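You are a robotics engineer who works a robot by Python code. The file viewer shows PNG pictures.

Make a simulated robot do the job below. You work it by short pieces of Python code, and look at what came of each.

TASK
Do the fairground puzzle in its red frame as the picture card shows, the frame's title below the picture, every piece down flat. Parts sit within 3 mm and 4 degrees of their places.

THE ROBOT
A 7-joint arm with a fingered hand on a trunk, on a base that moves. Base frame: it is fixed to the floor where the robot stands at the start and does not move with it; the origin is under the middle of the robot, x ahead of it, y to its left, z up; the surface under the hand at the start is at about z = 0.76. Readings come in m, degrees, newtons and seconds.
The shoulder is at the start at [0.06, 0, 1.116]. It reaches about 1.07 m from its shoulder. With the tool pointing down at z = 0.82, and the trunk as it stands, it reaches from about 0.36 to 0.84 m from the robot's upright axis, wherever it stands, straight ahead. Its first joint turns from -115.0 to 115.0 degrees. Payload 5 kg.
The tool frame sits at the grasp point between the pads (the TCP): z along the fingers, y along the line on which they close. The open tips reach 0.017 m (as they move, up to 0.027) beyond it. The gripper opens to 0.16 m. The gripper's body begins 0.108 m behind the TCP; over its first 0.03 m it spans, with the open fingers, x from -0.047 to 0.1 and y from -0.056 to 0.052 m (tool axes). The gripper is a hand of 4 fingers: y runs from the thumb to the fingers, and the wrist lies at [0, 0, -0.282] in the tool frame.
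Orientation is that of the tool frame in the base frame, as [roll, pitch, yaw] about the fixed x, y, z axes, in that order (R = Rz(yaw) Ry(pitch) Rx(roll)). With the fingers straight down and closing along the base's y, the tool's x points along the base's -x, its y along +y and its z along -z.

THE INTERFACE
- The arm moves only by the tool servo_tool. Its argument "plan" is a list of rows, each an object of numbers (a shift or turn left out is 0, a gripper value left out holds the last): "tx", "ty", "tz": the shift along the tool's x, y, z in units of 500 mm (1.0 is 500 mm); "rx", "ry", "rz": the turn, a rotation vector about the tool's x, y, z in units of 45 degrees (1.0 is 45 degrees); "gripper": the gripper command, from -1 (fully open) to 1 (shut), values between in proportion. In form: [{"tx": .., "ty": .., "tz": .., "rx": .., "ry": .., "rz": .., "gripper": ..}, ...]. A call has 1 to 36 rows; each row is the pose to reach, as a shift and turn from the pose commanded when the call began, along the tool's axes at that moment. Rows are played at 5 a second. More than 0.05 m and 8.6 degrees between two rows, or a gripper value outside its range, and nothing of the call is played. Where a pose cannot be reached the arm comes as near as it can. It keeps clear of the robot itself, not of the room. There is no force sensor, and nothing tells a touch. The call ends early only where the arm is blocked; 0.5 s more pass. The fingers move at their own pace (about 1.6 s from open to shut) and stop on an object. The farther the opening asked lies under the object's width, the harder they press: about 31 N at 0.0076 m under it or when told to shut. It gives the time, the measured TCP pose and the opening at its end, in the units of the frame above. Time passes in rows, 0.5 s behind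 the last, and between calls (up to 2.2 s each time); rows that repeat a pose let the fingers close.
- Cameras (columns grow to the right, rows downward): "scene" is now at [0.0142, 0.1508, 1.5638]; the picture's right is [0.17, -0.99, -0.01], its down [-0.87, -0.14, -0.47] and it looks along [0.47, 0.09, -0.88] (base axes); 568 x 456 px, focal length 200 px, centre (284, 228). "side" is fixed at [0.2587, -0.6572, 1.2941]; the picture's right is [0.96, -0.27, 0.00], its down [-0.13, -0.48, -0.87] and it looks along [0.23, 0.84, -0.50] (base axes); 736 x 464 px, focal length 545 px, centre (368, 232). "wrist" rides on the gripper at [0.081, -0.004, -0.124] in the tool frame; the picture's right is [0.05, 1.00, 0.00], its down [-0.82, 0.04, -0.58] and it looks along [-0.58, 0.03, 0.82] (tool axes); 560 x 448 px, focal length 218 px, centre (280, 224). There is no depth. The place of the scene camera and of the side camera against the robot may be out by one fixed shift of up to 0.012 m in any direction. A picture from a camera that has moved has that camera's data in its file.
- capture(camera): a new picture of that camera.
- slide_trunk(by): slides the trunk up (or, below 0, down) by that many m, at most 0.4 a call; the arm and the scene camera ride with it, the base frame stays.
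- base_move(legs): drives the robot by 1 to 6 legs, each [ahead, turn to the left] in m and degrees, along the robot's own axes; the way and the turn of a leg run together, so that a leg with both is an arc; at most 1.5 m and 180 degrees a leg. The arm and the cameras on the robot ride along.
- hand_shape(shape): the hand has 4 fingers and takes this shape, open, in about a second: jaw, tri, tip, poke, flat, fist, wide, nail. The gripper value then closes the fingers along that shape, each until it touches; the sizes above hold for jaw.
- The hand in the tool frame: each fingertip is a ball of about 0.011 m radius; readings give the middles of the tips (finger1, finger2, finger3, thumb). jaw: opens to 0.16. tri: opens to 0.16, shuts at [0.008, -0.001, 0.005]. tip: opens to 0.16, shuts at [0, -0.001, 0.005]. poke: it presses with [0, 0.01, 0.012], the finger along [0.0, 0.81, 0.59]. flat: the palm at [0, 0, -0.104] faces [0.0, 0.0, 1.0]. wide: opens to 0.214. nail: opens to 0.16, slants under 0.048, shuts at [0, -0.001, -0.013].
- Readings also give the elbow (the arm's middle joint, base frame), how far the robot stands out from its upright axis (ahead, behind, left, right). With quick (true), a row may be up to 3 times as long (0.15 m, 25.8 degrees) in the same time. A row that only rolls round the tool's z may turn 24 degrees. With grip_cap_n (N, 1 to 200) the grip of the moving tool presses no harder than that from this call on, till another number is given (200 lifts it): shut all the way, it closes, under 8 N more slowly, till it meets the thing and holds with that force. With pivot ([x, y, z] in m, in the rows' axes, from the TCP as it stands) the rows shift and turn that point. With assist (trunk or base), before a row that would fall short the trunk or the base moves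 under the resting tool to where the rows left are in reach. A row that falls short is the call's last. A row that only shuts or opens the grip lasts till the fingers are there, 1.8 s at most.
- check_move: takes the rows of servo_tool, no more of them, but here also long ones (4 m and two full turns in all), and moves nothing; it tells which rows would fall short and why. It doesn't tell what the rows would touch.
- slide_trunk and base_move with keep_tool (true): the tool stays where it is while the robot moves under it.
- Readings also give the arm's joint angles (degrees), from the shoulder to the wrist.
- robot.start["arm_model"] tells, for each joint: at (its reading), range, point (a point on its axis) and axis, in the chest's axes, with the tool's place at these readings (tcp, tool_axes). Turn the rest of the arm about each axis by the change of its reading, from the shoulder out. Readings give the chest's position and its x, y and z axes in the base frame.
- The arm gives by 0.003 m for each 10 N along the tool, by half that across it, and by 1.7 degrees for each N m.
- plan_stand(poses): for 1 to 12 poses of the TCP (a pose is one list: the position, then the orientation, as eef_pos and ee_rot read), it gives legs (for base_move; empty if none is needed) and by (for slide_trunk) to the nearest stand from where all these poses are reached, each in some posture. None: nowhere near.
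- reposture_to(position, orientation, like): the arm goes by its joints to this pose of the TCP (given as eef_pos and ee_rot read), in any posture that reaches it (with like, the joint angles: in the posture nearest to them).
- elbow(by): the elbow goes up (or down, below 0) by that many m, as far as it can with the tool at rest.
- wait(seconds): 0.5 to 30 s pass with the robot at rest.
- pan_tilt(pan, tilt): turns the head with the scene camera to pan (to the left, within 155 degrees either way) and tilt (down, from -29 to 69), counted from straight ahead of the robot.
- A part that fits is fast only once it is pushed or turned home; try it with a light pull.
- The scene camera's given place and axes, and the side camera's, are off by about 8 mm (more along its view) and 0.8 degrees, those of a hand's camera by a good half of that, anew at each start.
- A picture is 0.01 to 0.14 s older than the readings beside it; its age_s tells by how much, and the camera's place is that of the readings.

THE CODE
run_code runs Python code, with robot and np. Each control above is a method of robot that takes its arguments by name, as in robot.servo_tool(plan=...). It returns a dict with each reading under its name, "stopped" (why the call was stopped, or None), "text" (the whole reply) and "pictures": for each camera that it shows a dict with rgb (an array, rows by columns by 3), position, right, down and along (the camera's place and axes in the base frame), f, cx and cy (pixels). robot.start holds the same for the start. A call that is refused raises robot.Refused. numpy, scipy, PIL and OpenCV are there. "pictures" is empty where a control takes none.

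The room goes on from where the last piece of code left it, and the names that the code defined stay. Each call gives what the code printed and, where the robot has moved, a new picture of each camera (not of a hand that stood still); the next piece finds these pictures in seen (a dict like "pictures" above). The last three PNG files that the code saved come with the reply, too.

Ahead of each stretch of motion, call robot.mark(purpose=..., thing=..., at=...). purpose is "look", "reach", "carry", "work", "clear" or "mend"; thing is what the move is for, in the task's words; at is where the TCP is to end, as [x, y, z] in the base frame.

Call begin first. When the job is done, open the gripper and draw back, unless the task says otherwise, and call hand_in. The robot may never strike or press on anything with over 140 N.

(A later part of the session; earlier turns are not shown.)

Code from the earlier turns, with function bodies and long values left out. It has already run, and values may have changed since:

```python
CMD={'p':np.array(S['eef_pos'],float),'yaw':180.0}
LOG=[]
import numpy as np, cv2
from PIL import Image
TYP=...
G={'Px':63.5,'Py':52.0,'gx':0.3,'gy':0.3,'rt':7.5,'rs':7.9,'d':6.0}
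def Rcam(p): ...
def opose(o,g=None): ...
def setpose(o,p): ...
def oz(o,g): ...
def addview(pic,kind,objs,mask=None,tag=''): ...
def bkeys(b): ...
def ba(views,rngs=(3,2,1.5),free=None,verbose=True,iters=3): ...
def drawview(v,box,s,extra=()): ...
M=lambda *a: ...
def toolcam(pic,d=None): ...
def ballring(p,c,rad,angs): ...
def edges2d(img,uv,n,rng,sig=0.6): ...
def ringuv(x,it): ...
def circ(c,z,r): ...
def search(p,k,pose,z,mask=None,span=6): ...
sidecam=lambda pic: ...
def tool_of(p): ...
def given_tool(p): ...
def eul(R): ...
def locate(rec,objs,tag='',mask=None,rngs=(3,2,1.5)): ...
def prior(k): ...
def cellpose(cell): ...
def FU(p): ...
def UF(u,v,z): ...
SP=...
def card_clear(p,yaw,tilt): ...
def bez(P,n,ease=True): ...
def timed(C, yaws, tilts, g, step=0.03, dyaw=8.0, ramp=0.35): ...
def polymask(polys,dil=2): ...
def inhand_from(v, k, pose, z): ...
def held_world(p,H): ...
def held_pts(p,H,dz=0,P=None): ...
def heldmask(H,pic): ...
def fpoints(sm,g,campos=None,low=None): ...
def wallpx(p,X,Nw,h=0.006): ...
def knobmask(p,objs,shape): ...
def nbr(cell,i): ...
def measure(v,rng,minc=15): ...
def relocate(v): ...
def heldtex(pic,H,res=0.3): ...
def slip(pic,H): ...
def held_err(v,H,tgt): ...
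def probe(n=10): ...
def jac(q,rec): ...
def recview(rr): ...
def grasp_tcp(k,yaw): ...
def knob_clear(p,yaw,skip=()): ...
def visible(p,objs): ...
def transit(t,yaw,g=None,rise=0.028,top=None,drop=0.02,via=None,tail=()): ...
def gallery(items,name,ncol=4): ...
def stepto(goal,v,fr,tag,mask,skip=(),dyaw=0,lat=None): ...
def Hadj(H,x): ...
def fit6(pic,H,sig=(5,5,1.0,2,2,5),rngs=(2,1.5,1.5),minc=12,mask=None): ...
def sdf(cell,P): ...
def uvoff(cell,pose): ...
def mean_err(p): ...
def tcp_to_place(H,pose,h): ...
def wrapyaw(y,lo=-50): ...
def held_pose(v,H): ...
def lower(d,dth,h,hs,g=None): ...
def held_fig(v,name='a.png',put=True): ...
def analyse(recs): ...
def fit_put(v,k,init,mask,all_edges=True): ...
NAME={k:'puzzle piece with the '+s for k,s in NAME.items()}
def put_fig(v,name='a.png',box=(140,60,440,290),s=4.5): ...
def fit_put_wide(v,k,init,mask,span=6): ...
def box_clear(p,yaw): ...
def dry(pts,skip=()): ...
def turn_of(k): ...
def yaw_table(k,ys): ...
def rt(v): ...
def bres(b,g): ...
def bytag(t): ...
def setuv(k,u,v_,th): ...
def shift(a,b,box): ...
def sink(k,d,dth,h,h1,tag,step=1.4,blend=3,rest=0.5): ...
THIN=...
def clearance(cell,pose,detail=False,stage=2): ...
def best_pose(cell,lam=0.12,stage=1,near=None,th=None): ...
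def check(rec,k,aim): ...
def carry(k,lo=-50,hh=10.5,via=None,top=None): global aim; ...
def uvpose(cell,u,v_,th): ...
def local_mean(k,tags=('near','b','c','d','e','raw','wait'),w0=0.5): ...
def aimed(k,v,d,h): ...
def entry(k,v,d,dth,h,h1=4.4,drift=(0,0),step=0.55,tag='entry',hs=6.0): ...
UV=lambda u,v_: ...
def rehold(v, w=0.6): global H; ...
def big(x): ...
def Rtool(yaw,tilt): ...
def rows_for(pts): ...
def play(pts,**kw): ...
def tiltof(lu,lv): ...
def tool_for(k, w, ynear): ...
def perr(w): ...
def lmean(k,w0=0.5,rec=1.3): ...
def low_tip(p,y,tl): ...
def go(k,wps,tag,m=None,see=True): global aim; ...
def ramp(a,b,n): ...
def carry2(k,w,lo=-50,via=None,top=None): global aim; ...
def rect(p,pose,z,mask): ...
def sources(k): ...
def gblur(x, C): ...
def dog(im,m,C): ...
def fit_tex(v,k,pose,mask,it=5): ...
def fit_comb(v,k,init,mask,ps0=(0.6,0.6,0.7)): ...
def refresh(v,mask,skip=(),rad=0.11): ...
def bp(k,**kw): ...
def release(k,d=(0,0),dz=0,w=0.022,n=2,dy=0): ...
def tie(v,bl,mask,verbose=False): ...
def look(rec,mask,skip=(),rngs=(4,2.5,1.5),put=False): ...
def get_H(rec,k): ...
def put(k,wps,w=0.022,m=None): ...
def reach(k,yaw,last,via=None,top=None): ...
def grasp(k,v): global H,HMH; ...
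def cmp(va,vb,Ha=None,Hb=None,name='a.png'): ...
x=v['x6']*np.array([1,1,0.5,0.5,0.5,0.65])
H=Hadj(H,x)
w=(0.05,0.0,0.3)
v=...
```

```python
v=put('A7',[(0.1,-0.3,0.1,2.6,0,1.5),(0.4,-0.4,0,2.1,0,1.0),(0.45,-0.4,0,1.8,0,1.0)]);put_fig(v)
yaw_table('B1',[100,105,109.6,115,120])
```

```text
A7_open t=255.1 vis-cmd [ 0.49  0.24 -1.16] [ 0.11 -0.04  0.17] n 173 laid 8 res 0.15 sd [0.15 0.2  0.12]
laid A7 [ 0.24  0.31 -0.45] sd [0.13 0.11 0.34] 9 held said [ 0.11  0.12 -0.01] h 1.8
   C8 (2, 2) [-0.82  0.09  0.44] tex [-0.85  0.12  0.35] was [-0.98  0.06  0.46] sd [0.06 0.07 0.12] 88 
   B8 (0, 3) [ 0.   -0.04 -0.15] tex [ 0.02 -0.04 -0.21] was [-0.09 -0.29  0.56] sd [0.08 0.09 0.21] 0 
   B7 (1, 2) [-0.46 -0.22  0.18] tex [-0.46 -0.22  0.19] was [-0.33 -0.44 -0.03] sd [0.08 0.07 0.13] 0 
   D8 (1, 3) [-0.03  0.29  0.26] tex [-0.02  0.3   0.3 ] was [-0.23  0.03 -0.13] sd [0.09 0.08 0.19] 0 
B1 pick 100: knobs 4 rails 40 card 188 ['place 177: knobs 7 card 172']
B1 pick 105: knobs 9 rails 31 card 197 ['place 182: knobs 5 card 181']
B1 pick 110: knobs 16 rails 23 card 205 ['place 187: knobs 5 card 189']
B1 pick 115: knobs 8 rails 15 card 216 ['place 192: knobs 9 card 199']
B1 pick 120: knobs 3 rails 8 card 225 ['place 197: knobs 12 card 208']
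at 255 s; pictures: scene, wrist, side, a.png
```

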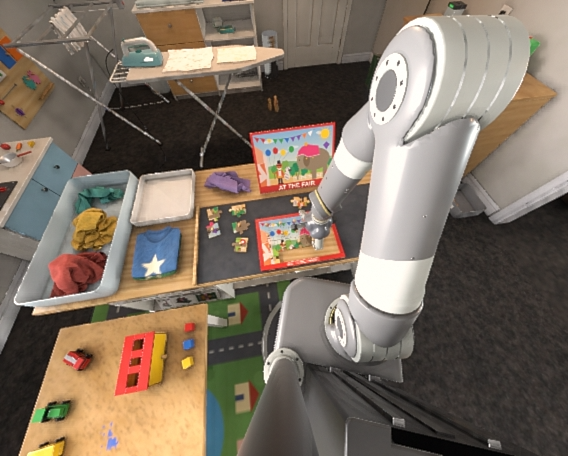

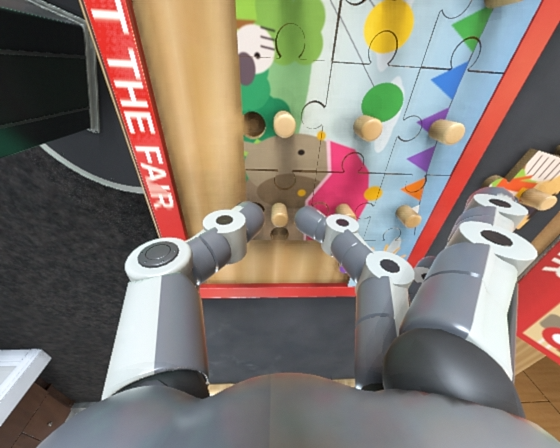

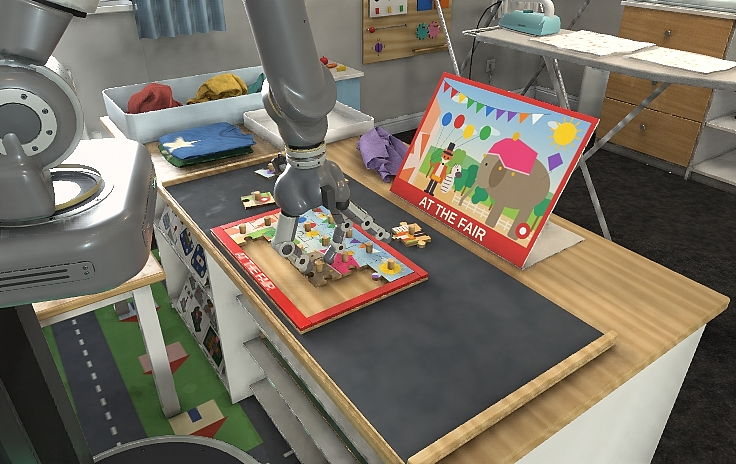

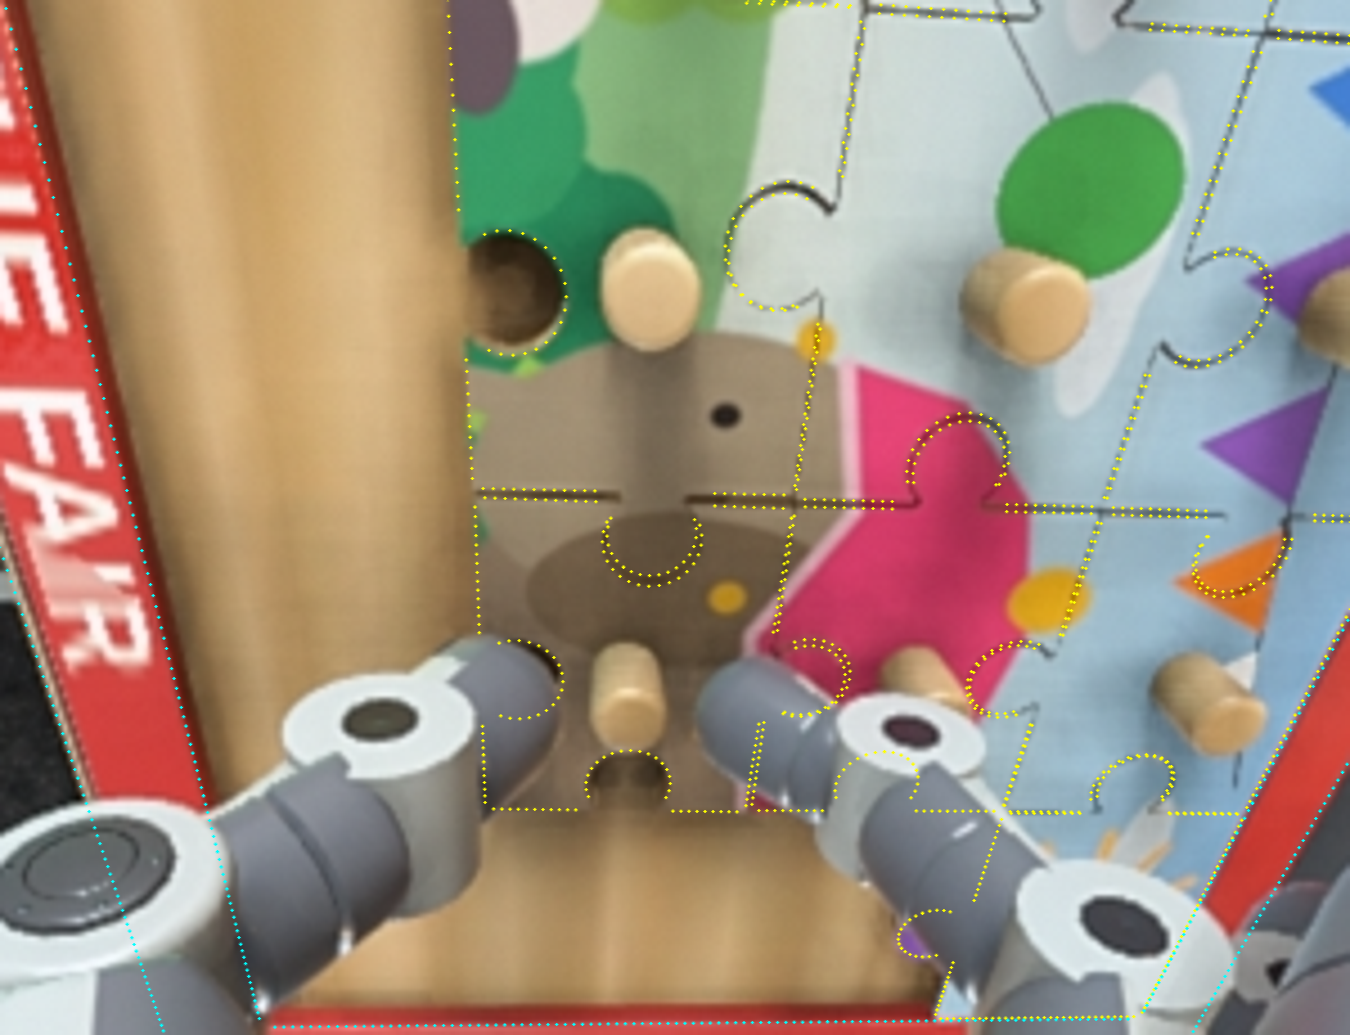

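```python
print(NAME['B1']);v=reach('B1',113,'A7')
```

```text
puzzle piece with the purple kite
20 rows; every row is in reach ; card 0.137 rails 0.031 knobs 0.0167 D8
B1_hover t=259.6 vis-cmd [ 0.07 -0.79 -0.71] [-0.13 -0.08 -0.16] n 641 laid 0 res 0.10 sd [0.18 0.19 0.12]
piece found [-0.03  0.1   0.07] (np.float64(0.11809535511995109), 83)
at 260 s; pictures: scene, wrist, side
```

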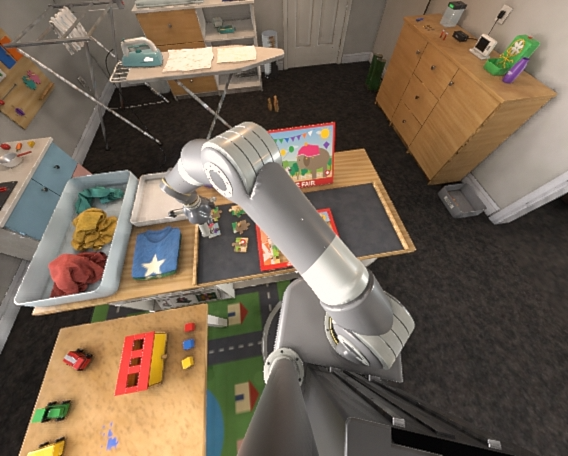

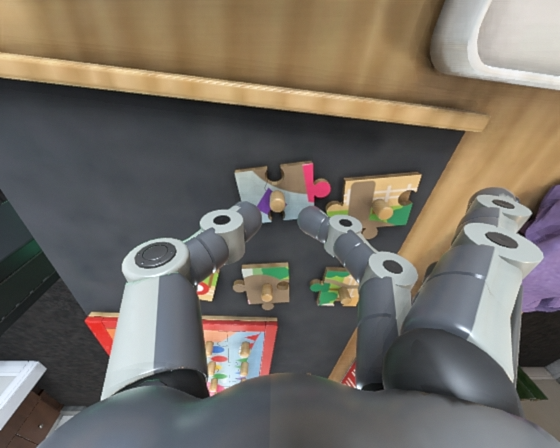

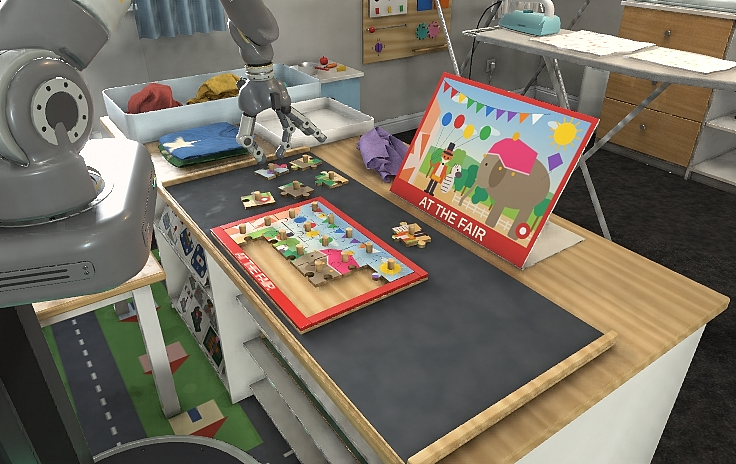

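```python
vh=v;v=grasp('B1',v);held_fig(v,put=False)
gallery([(('mat',k),w) for w in(vh,v) for k in('A1','A2','B2')],'b.png',3);print(TYP[(3,3)],TYP[(3,2)]);w=bp('B1',lam=0.03,stage=2)
```

```text
width 0.0089 [0.0012, 0.0129, 0.0055] [0.0005, -0.0172, 0.0041]
B1_shut t=262.1 vis-cmd [-0.76 -0.55 -0.39] [-0.12 -0.07 -0.18] n 428 laid 0 res 0.12 sd [0.23 0.22 0.19]
in hand [-0.6  -1.99 21.84] adj [ 0.01  0.1  -0.14 -0.19 -0.78 -0.38] sd [0.05 0.1  0.16 0.43 0.35 0.16] res 0.086 n 140 moved [-0.52 -0.23  2.5 ]
(-1, 1, 1, 0) (-1, 1, 1, 0)
aim stage 2 [-0.12  0.28  0.12] {'rim': 0.99, 'D7': 0.57, 'B8': 0.86, 'D8': 0.62, 'A7': 1.02}
at 262 s; pictures: scene, wrist, side, a.png, b.png
```

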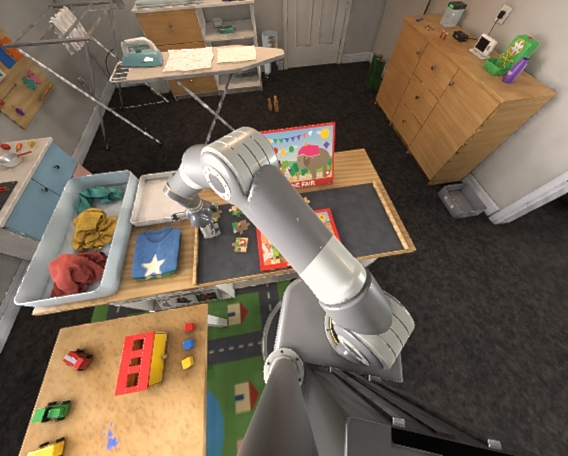

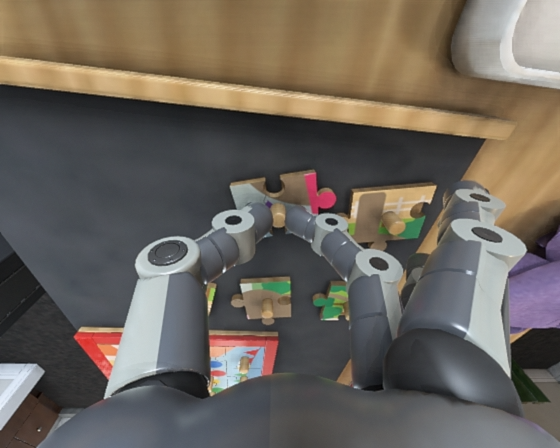

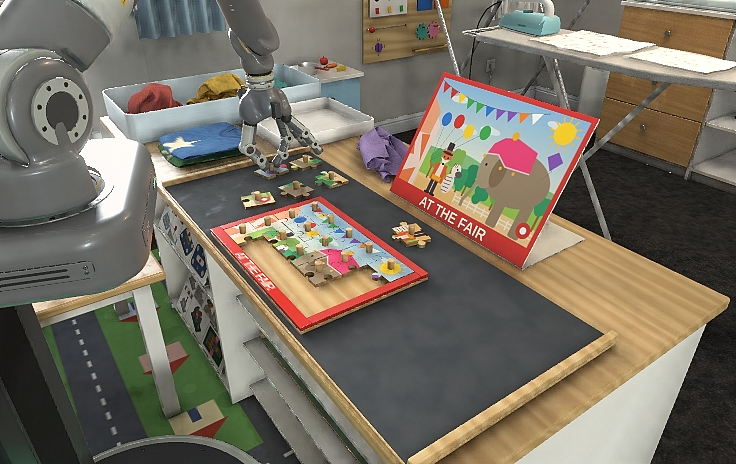

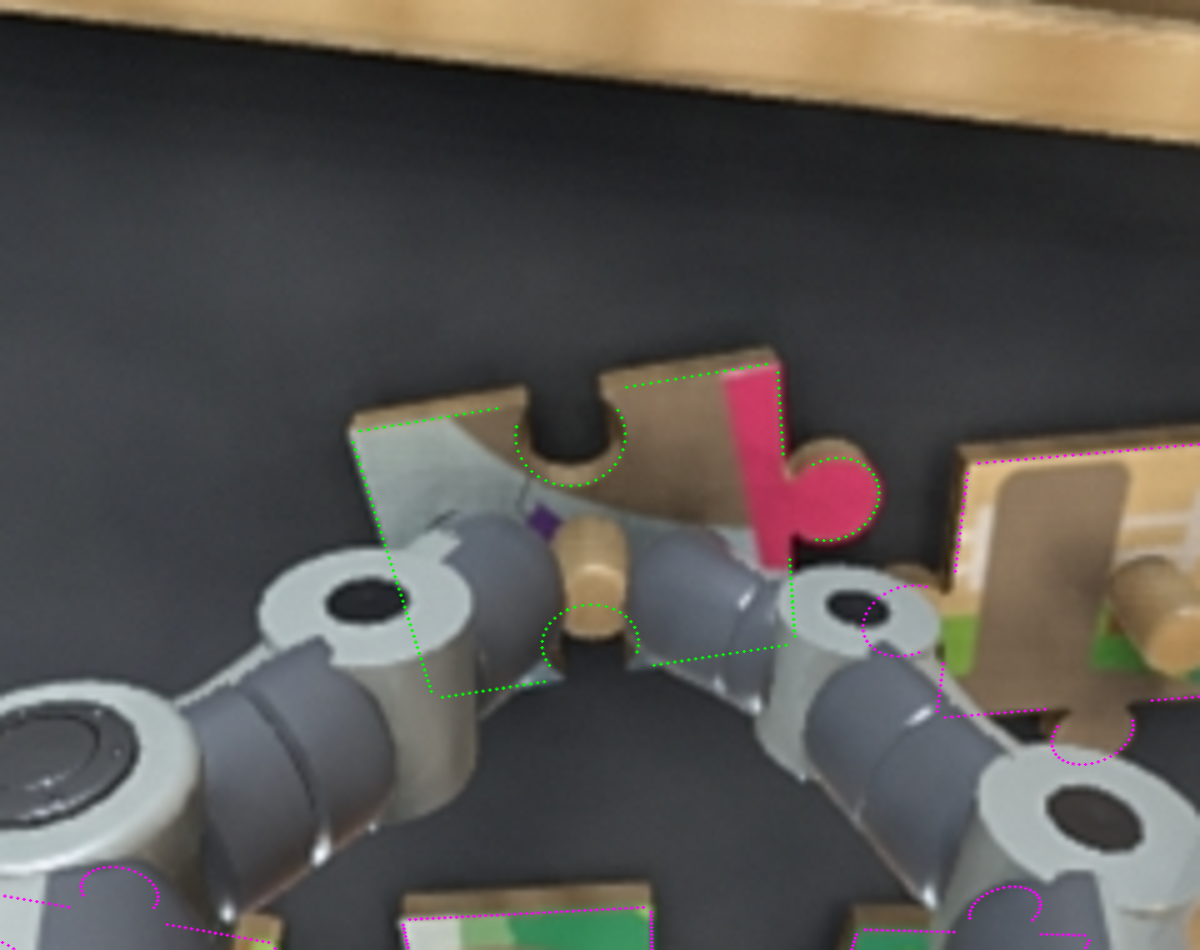

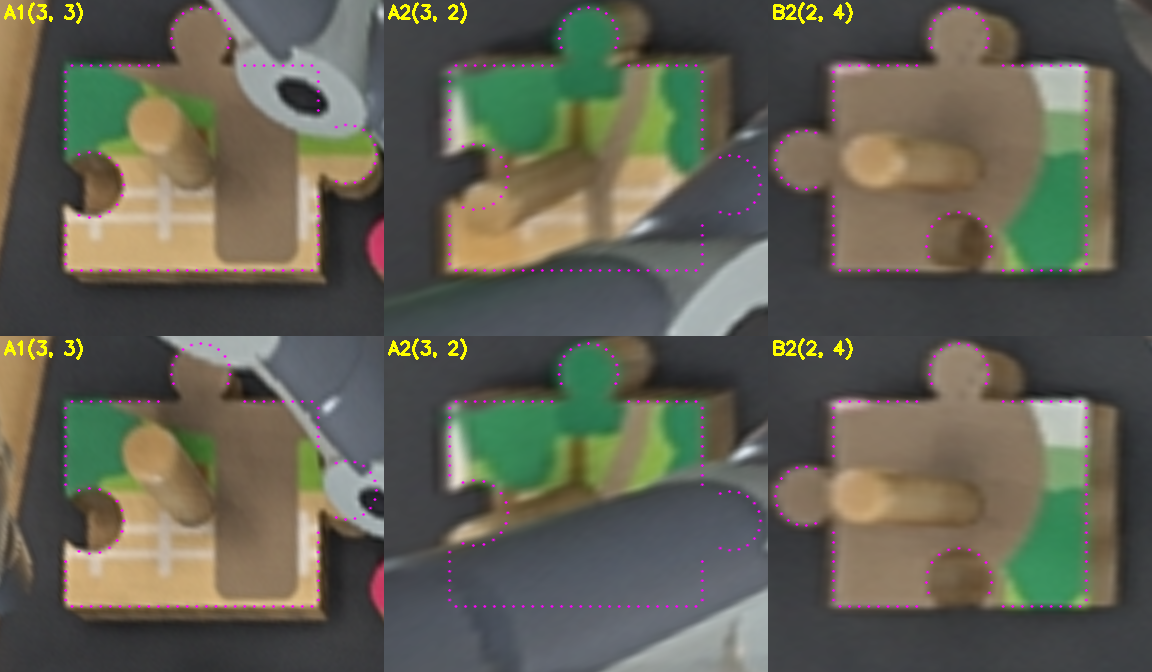

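```python
THIN[(3,2)]=[1]
v=carry2('B1',(-0.12,0.25,0.1,10.3));held_fig(v)
```

```text
yaw 188.0 clear at seat (np.float64(0.005636717610836776), 'B7')
24 rows; every row is in reach ; card 0.140 rails 0.020 knobs 0.0130 A1
B1_near t=267.3 vis-cmd [ 0.15  0.29 -0.92] [-0.09 -0.2   0.06] n 161 laid 11 res 0.11 sd [0.14 0.14 0.14]
slip [0.04 0.06 0.54] edge fit [ 0.02  0.24  0.26  1.03 -0.18  0.44] res 0.10
to go (u,v) [ 0.82 -0.29] turn -0.06 piece top over seat 9.73 lean u,v [ 0.92 -0.17]
at [-0.94  0.54  0.16] gaps1 {'rim': 1.79, 'D7': 0.22, 'B8': 0.23, 'D8': -0.11, 'A7': 1.19} gaps2 {'rim': 1.79, 'D7': 0.22, 'B8': 0.23, 'D8': -0.11, 'A7': 1.19}
this err [ 0.23  0.26 -0.92  0.06] [14.0, 32.3, 25.3, 128.7, -37.2, 28.3, -69.8]
   D7 (0, 4) [-0.27  0.2   0.34] tex [-0.25  0.19  0.38] was [-0.51  0.29  0.14] sd [0.11 0.11 0.24] 0 
   B8 (0, 3) [0.16 0.08 0.13] tex [0.16 0.09 0.16] was [ 0.   -0.04 -0.15] sd [0.09 0.1  0.24] 0 
   D8 (1, 3) [0.03 0.2  0.29] tex [0.03 0.2  0.29] was [-0.03  0.29  0.26] sd [0.08 0.09 0.16] 0 
   A7 (2, 3) [ 0.21  0.26 -0.6 ] tex [ 0.21  0.21 -0.53] was [ 0.24  0.31 -0.45] sd [0.06 0.06 0.12] 125
at 267 s; pictures: scene, wrist, side, a.png
```

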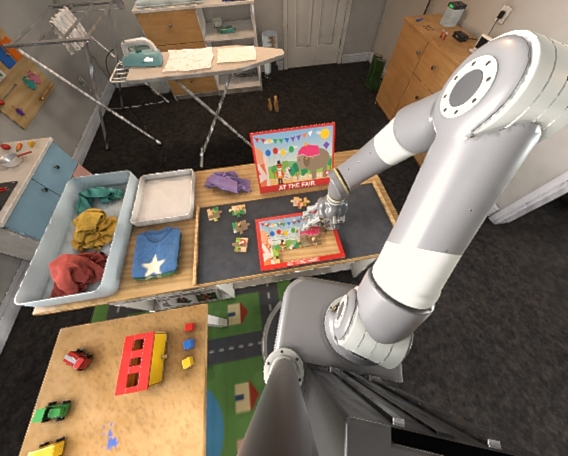

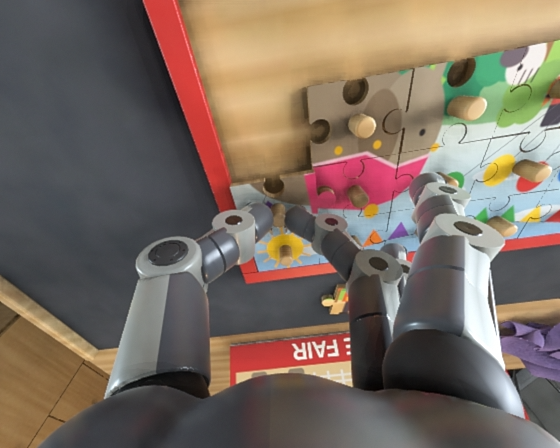

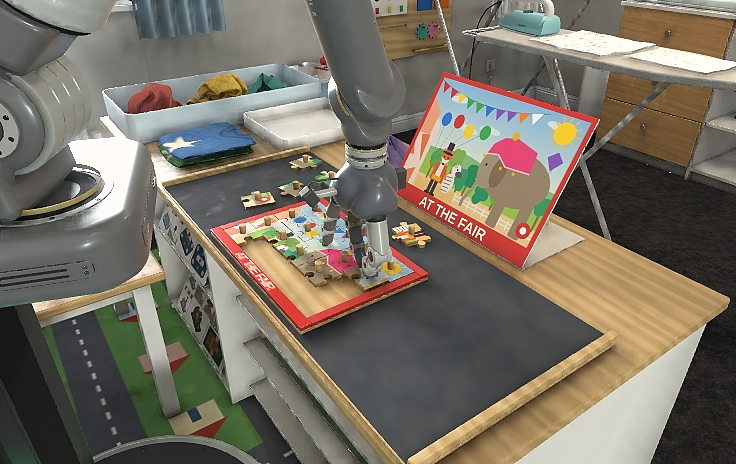

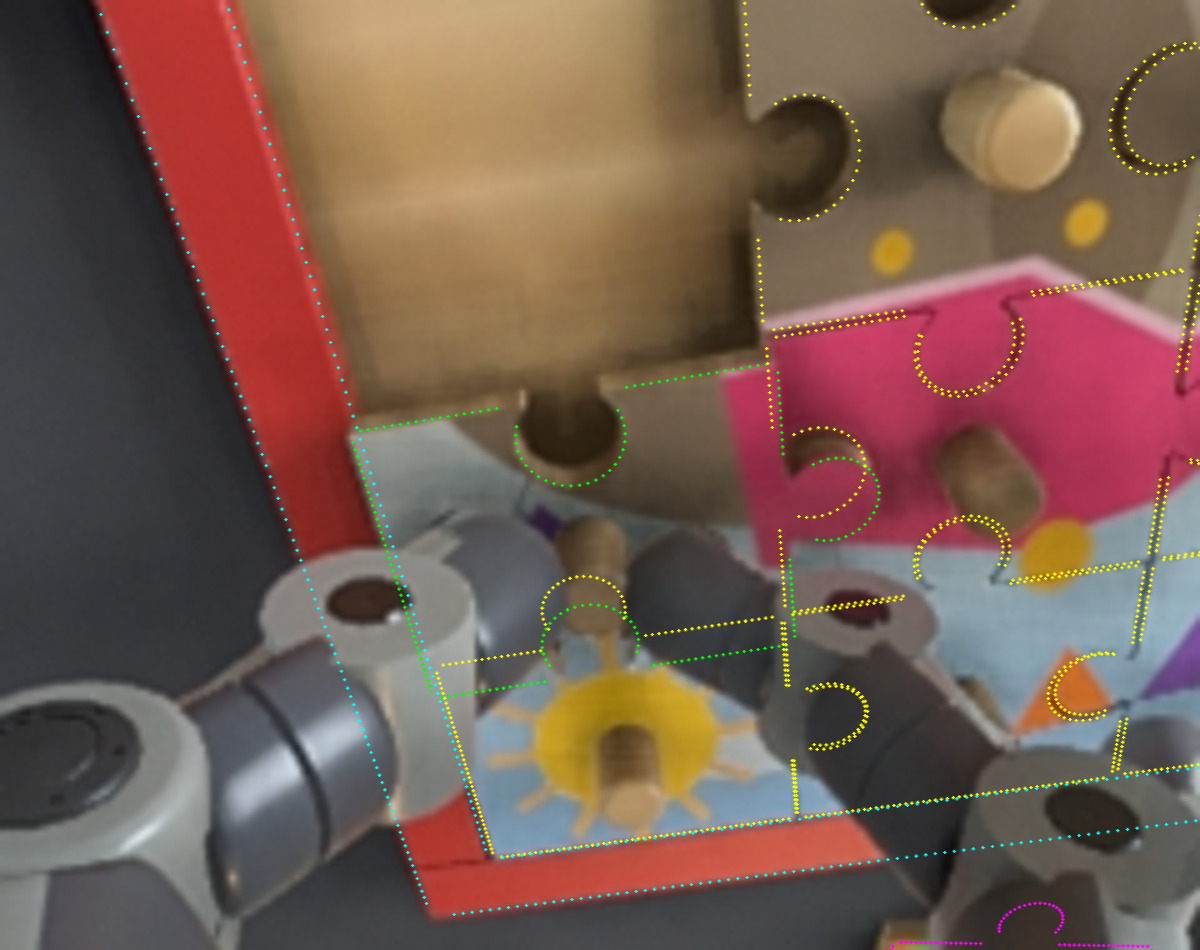

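```python
for r in LOG[-8:]: print(r['tag'],r['width'],r['fingertips'])
p,y,tl=tool_for('B1',(0,0.2,0.1,1.0,0,0),CMD['yaw']);R=Rtool(y,tl)
for c,rad in SP:
    X=p+R@np.array(c);print(np.round(FU(X),1),round(X[2]*1000-G['zp'],1),rad)
print(knob_clear(p,y,('B1',)))
r=robot.capture(camera='side');im=r['pictures']['side']['rgb'];Image.fromarray(cv2.resize(im[180:300,280:430],None,fx=7,fy=7,interpolation=cv2.INTER_CUBIC)).save('c.png')
```

```text
A7_shut 0.0098 [[0.0292, 0.1118, -0.0045], [-0.001, 0.0142, 0.0062], [-0.0296, 0.1135, -0.0055], [0.0, -0.0163, 0.0032]]
A7_near 0.0096 [[0.0295, 0.1038, 0.0009], [-0.001, 0.0142, 0.0062], [-0.0301, 0.0959, 0.0041], [0.0004, -0.0168, 0.0042]]
A7_b 0.0096 [[0.0295, 0.1038, 0.0009], [-0.001, 0.0142, 0.0062], [-0.0301, 0.0959, 0.0041], [0.0004, -0.0168, 0.0042]]
A7_entry 0.0096 [[0.0295, 0.1038, 0.0009], [-0.001, 0.0142, 0.0062], [-0.0301, 0.0959, 0.0041], [0.0004, -0.0168, 0.0042]]
A7_open 0.0215 [[0.0301, 0.1241, -0.0143], [-0.0003, 0.0212, 0.0066], [-0.0301, 0.1182, -0.0103], [-0.0004, -0.0238, 0.004]]
B1_hover 0.0253 [[0.0304, 0.124, -0.0155], [0.0002, 0.0231, 0.0072], [-0.0298, 0.1235, -0.0153], [-0.0001, -0.0243, 0.0036]]
B1_shut 0.0089 [[0.0302, 0.1122, -0.0043], [0.0012, 0.0129, 0.0055], [-0.0297, 0.1108, -0.0047], [0.0005, -0.0172, 0.0041]]
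B1_near 0.0081 [[0.0301, 0.0964, 0.0043], [0.0012, 0.0129, 0.0055], [-0.0304, 0.0938, 0.0049], [0.0005, -0.0172, 0.0041]]
[33.7 75.4] 24.9 0.011
[23.2 77.6] 31.8 0.011
[13.6 79.5] 39.1 0.011
[30.8 76. ] 53.5 0.016
[51.3 71.8] 80.8 0.018
[21.7 16.6] 24.9 0.011
[11.2 18.8] 31.8 0.011
[ 1.6 20.7] 39.1 0.011
[18.8 17.2] 53.5 0.016
[39.3 13.1] 80.8 0.018
(np.float64(0.006516595971180553), 'B7')
at 267 s; pictures: c.png
```

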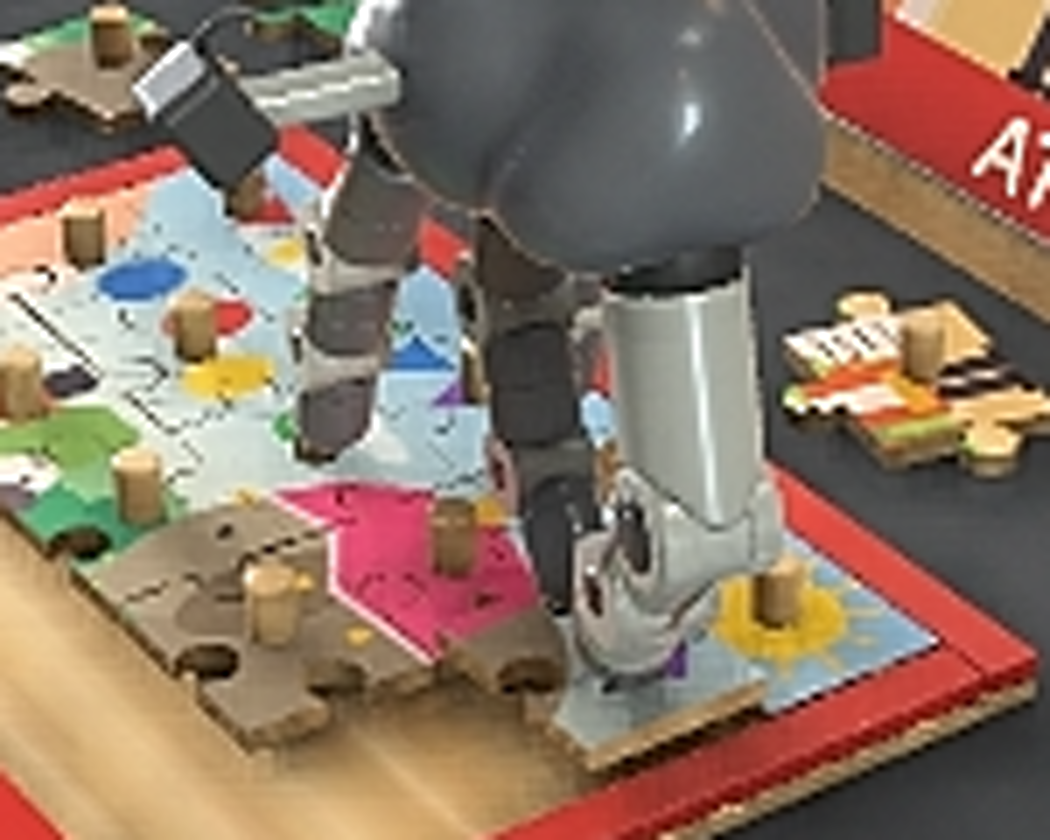

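```python
rehold(v,1.0);w=bp('B1',lam=0.03,stage=2)
v=go('B1',[(*w,9.0),(*w,8.2),(*w,7.6)],'b')
```

```text
aim stage 2 [ 0.05  0.12 -0.03] {'rim': 0.86, 'D7': 0.68, 'B8': 1.06, 'D8': 0.65, 'A7': 1.09}
mean err [ 0.22  0.01 -0.75  0.04]
B1_b t=268.0 vis-cmd [-0.07  0.22 -0.88] [-0.01 -0.19  0.24] n 160 laid 11 res 0.13 sd [0.14 0.14 0.13]
slip [ 0.01 -0.01  0.02] edge fit [-0.    0.07  0.21  0.76 -0.13 -0.02] res 0.10
to go (u,v) [0.27 0.13] turn -0.2 piece top over seat 7.47 lean u,v [ 0.84 -0.16]
at [-0.22 -0.01  0.17] gaps1 {'rim': 1.07, 'D7': 0.56, 'B8': 1.1, 'D8': 0.53, 'A7': 0.8} gaps2 {'rim': 1.07, 'D7': 0.56, 'B8': 1.1, 'D8': 0.32, 'A7': 0.8}
this err [ 0.01  0.22 -0.88  0.24] width 0.0081
   D7 (0, 4) [-0.24  0.24  0.31] tex [-0.24  0.24  0.31] was [-0.27  0.2   0.34] sd [0.1  0.11 0.23] 0 
   B8 (0, 3) [ 0.16  0.02 -0.12] tex [ 0.17  0.02 -0.16] was [0.16 0.08 0.13] sd [0.1  0.1  0.25] 0 
   D8 (1, 3) [0.05 0.19 0.35] tex [0.05 0.19 0.35] was [0.03 0.2  0.29] sd [0.08 0.09 0.16] 0 
   A7 (2, 3) [ 0.21  0.23 -0.6 ] tex [ 0.24  0.18 -0.54] was [ 0.21  0.26 -0.6 ] sd [0.05 0.06 0.12] 133
at 268 s; pictures: scene, wrist, side
```

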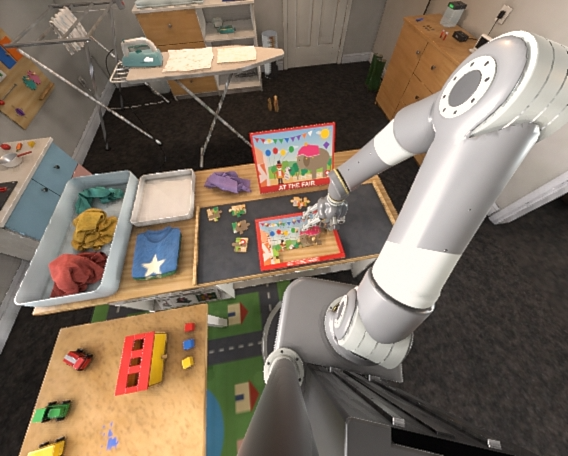

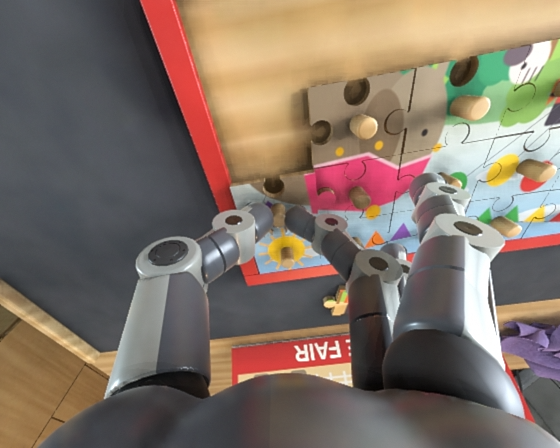

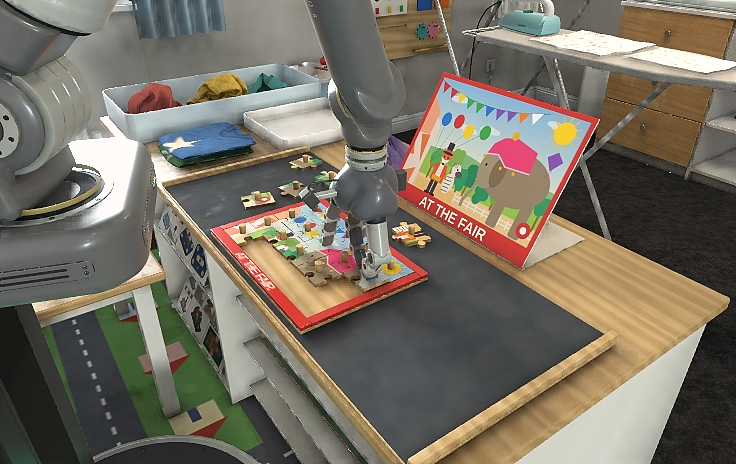

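```python
w=(-0.02,0.12,0.0)
v=go('B1',ramp((*w,7.5),(*w,3.5),7),'entry');held_fig(v)
```

```text
mean err [ 0.12  0.12 -0.82  0.13]
B1_entry t=269.8 vis-cmd [ 0.26 -0.9  -1.32] [-0.   -0.25  0.31] n 162 laid 11 res 0.10 sd [0.14 0.14 0.13]
slip [-0.03 -0.   -0.02] edge fit [-0.02  0.23 -0.11  0.54  0.12  0.06] res 0.14
to go (u,v) [-1.04  0.12] turn -0.18 piece top over seat 3.01 lean u,v [ 0.85 -0.09]
at [1.02 0.   0.18] gaps1 {'rim': -0.17, 'D7': -0.21, 'B8': 1.87, 'D8': 1.72, 'A7': 1.67} gaps2 {'rim': -0.17, 'D7': -0.21, 'B8': 1.87, 'D8': 0.02, 'A7': 1.67}
this err [ 0.36 -0.89 -1.31  0.31] width 0.0081
   D7 (0, 4) [0.05 0.49 0.54] tex [0.06 0.5  0.56] was [-0.24  0.24  0.31] sd [0.1  0.1  0.22] 0 
   B8 (0, 3) [ 0.23 -0.14 -0.29] tex [ 0.24 -0.15 -0.31] was [ 0.16  0.02 -0.12] sd [0.09 0.12 0.24] 0 
   D8 (1, 3) [0.07 0.11 0.29] tex [0.07 0.1  0.29] was [0.05 0.19 0.35] sd [0.09 0.1  0.19] 0 
   A7 (2, 3) [ 0.25  0.2  -0.61] tex [ 0.29  0.12 -0.5 ] was [ 0.21  0.23 -0.6 ] sd [0.05 0.06 0.11] 128
at 270 s; pictures: scene, wrist, side, a.png
```

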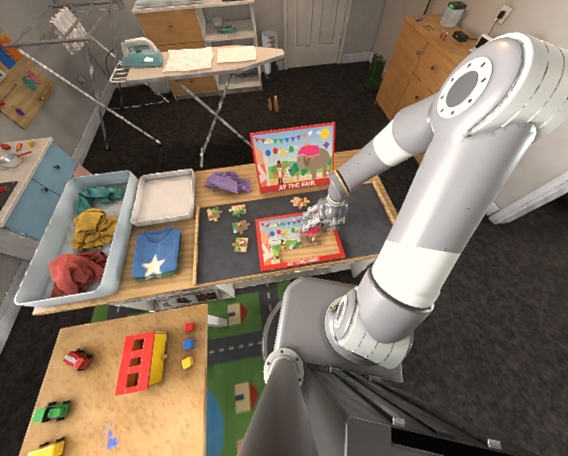

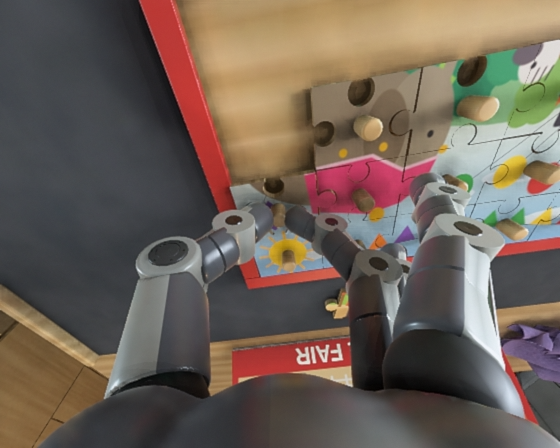

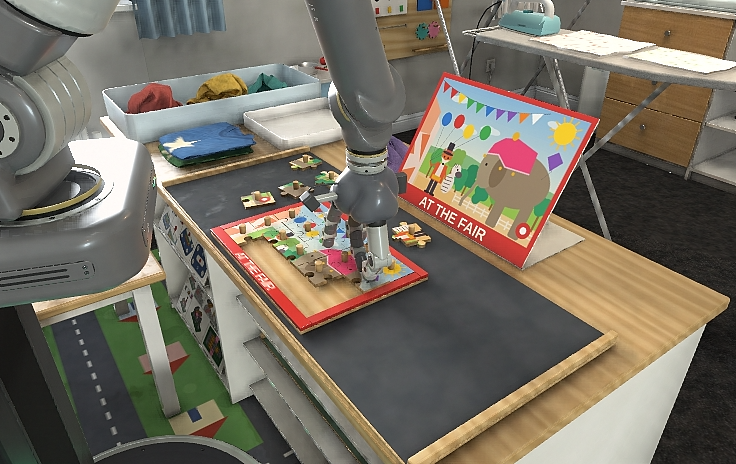

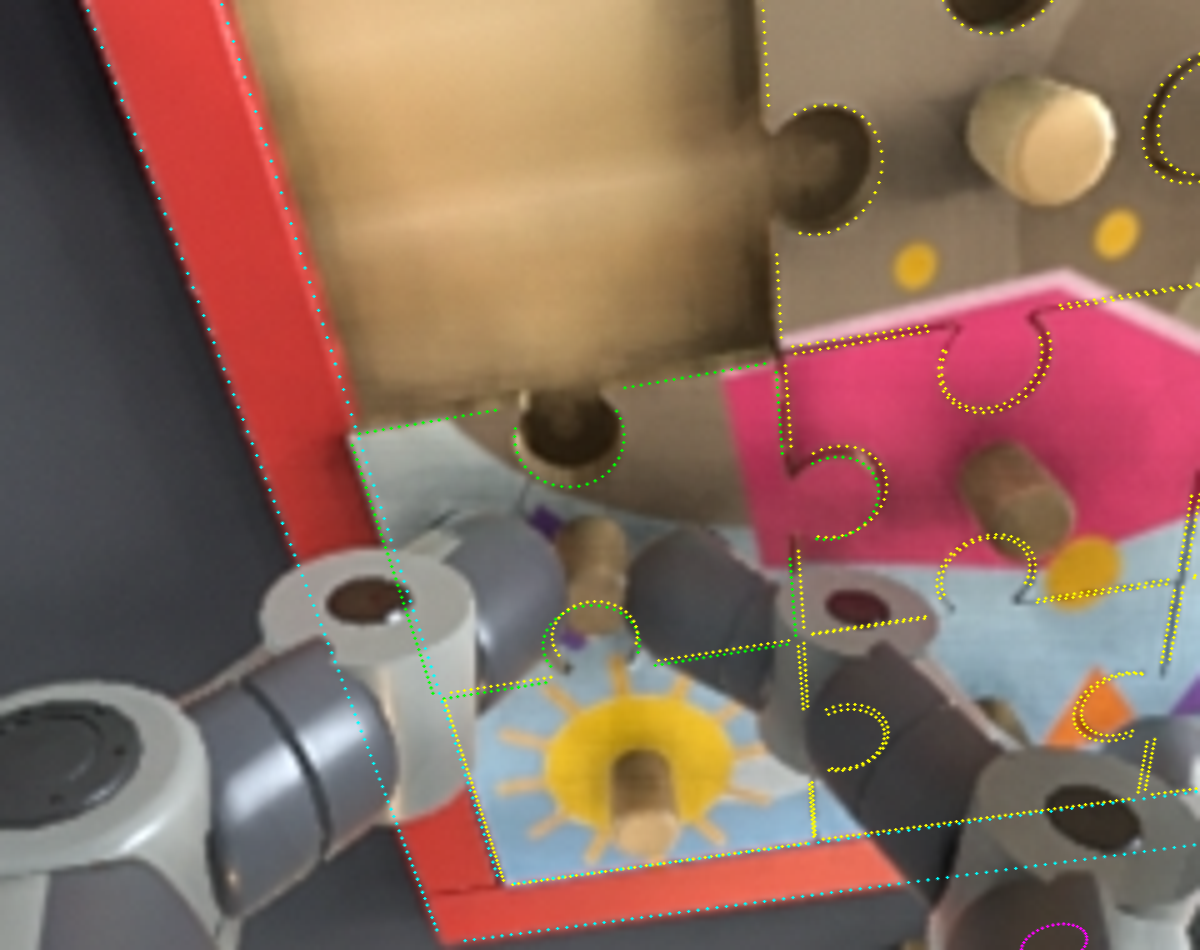

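```python
v=put('B1',[(0.45,0.15,0,2.6),(0.35,0.15,0,1.9)]);put_fig(v)
bp('B2',lam=0.03);yaw_table('B2',[0,19.6,40,109.6,130,160,180,199.6,215])
```

```text
B1_open t=271.7 vis-cmd [-0.04 -0.18 -0.6 ] [ 0.05 -0.24 -0.1 ] n 151 laid 9 res 0.12 sd [0.17 0.14 0.13]
laid B1 [-0.24  0.    0.01] sd [0.08 0.09 0.18] 77 held said [ 0.11  0.04 -0.32] h 2.4
   D7 (0, 4) [0.1  0.48 0.56] tex [0.1  0.48 0.56] was [0.05 0.49 0.54] sd [0.1  0.09 0.2 ] 0 
   B8 (0, 3) [ 0.26 -0.14 -0.28] tex [ 0.26 -0.15 -0.28] was [ 0.23 -0.14 -0.29] sd [0.13 0.18 0.49] 0 (kept old)
   D8 (1, 3) [0.11 0.12 0.46] tex [0.12 0.13 0.48] was [0.07 0.11 0.29] sd [0.09 0.09 0.18] 0 
   A7 (2, 3) [ 0.26  0.2  -0.58] tex [ 0.3   0.13 -0.5 ] was [ 0.25  0.2  -0.61] sd [0.05 0.06 0.11] 132 
aim stage 1 [ 0.19 -0.08  0.13] {'rim': 0.68, 'D8': 1.49, 'A7': 0.45, 'B1': 0.48}
B2 pick 0: knobs 1 rails 104 card 151 ['place 172: knobs 9 card 213']
B2 pick 20: knobs -1 rails 101 card 137 ['place 191: knobs 8 card 248']
B2 pick 40: knobs 17 rails 102 card 103 ['place 212: knobs 5 card 282']
B2 pick 110: knobs 16 rails 50 card 98 []
B2 pick 130: knobs 2 rails 47 card 133 ['place -58: knobs 10 card 239']
B2 pick 160: knobs 27 rails 62 card 187 ['place -28: knobs 17 card 252']
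B2 pick 180: knobs 19 rails 51 card 190 ['place -8: knobs 22 card 244']
B2 pick 200: knobs 47 rails 54 card 181 ['place 11: knobs 16 card 237']
B2 pick 215: knobs 66 rails 51 card 169 ['place 27: knobs 16 card 238']
at 272 s; pictures: scene, wrist, side, a.png
```

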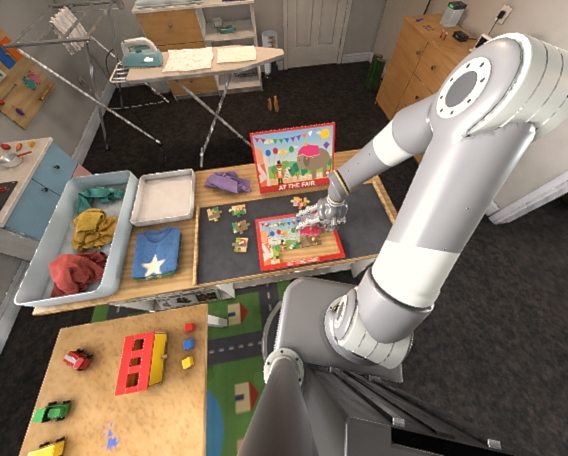

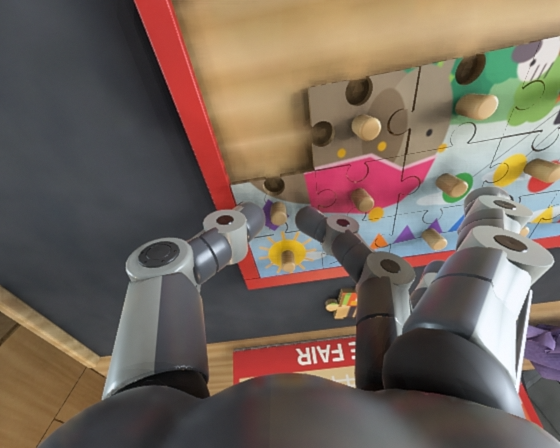

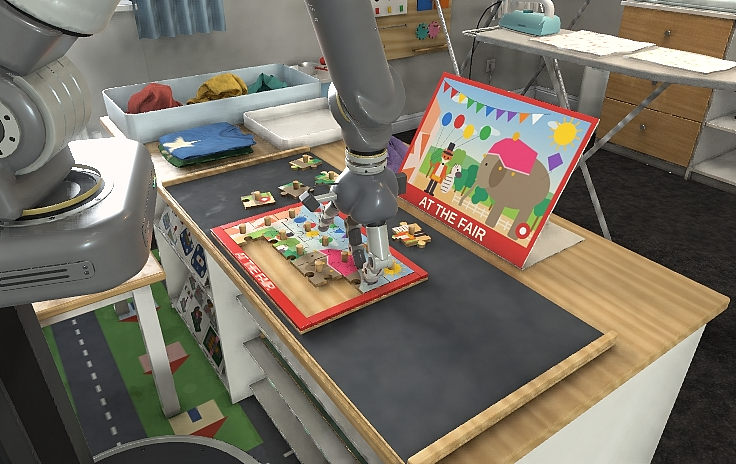

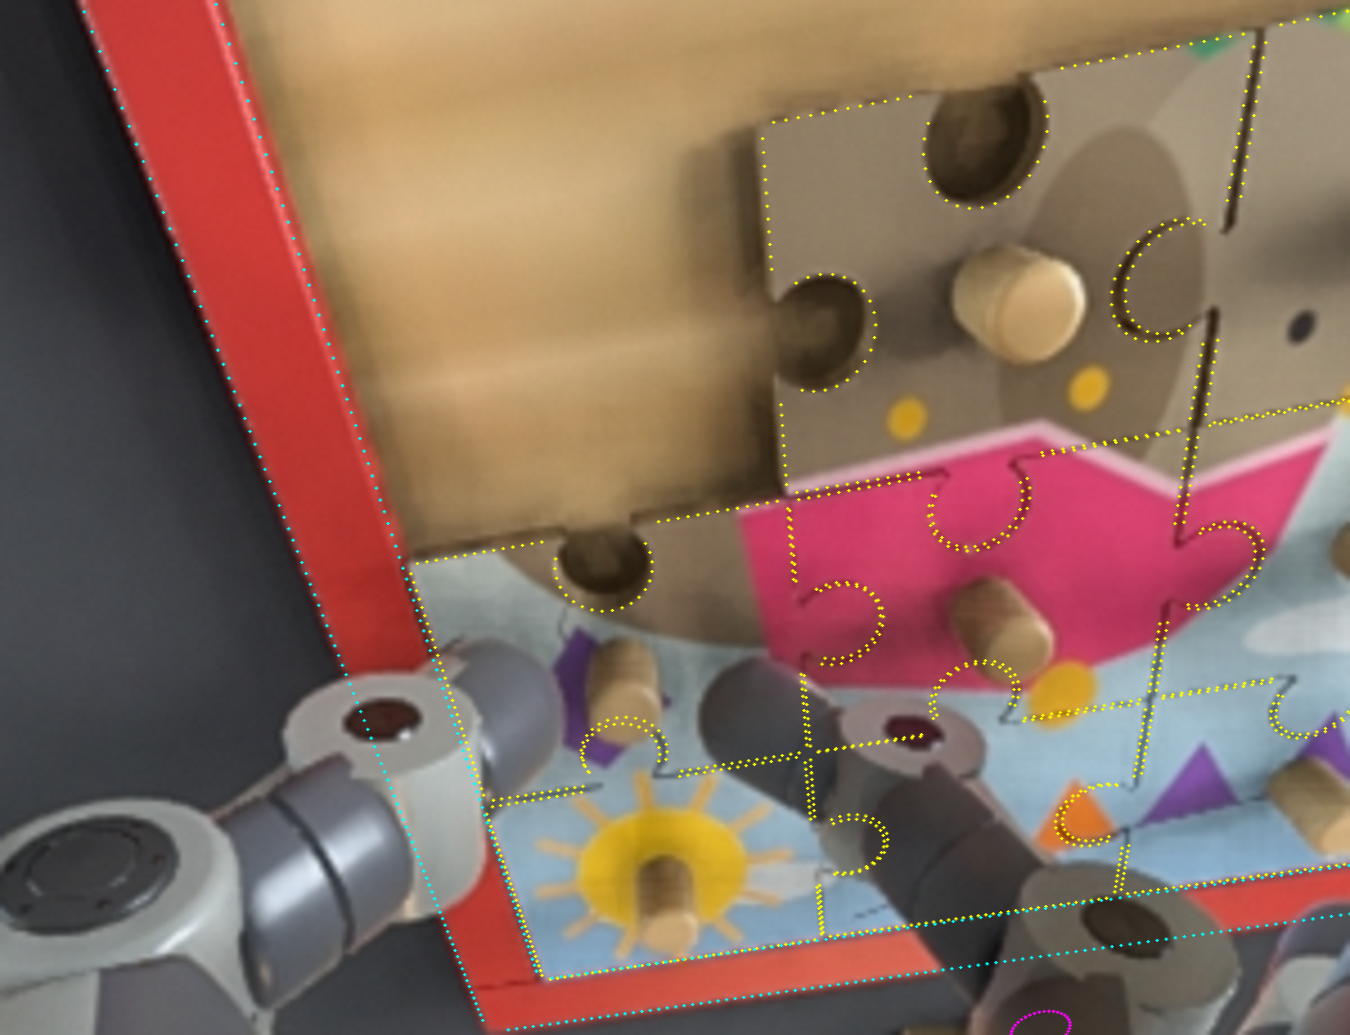

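```python
print(NAME['B2']);v=reach('B2',199.6,'B1')
```

```text
puzzle piece with the elephant's back
19 rows; every row is in reach ; card 0.187 rails 0.065 knobs 0.0129 B7
B2_hover t=276.0 vis-cmd [-1.39 -0.34 -0.81] [-0.05  0.1  -0.22] n 540 laid 3 res 0.08 sd [0.11 0.12 0.05]
piece found [-0.08 -0.07 -0.05] (np.float64(0.09784726437757635), 107)
at 276 s; pictures: scene, wrist, side
```

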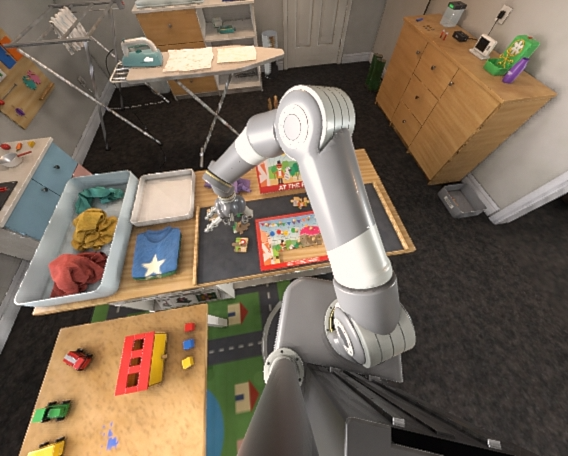

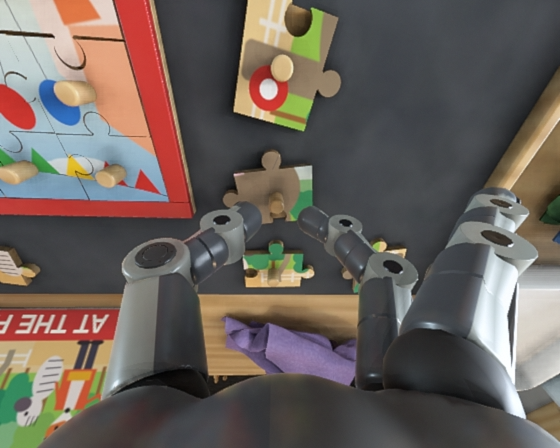

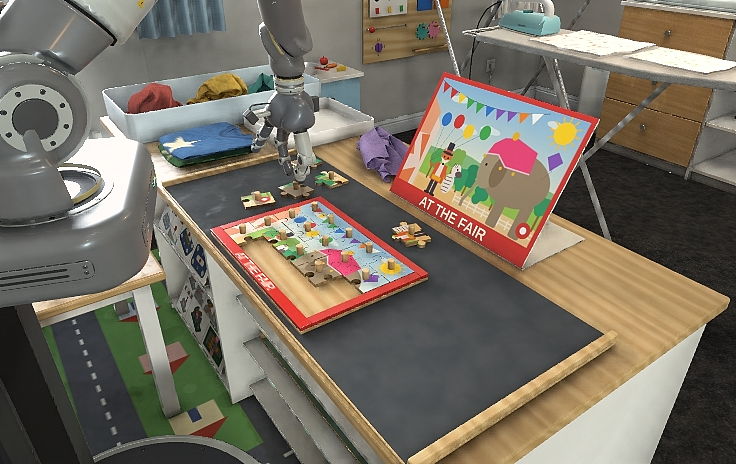

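```python
v=grasp('B2',v);held_fig(v,put=False)
```

```text
width 0.0095 [0.0008, 0.0142, 0.0056] [-0.0001, -0.0172, 0.0027]
B2_shut t=278.5 vis-cmd [-0.95 -0.93 -1.52] [-0.05  0.13 -0.21] n 444 laid 0 res 0.11 sd [0.13 0.12 0.06]
in hand [-0.4  -1.28 20.41] adj [-0.04  0.01  0.2   0.04  0.57 -0.27] sd [0.06 0.12 0.23 0.55 0.35 0.16] res 0.087 n 144 moved [-0.03  0.42  2.75]
at 279 s; pictures: scene, wrist, side, a.png
```

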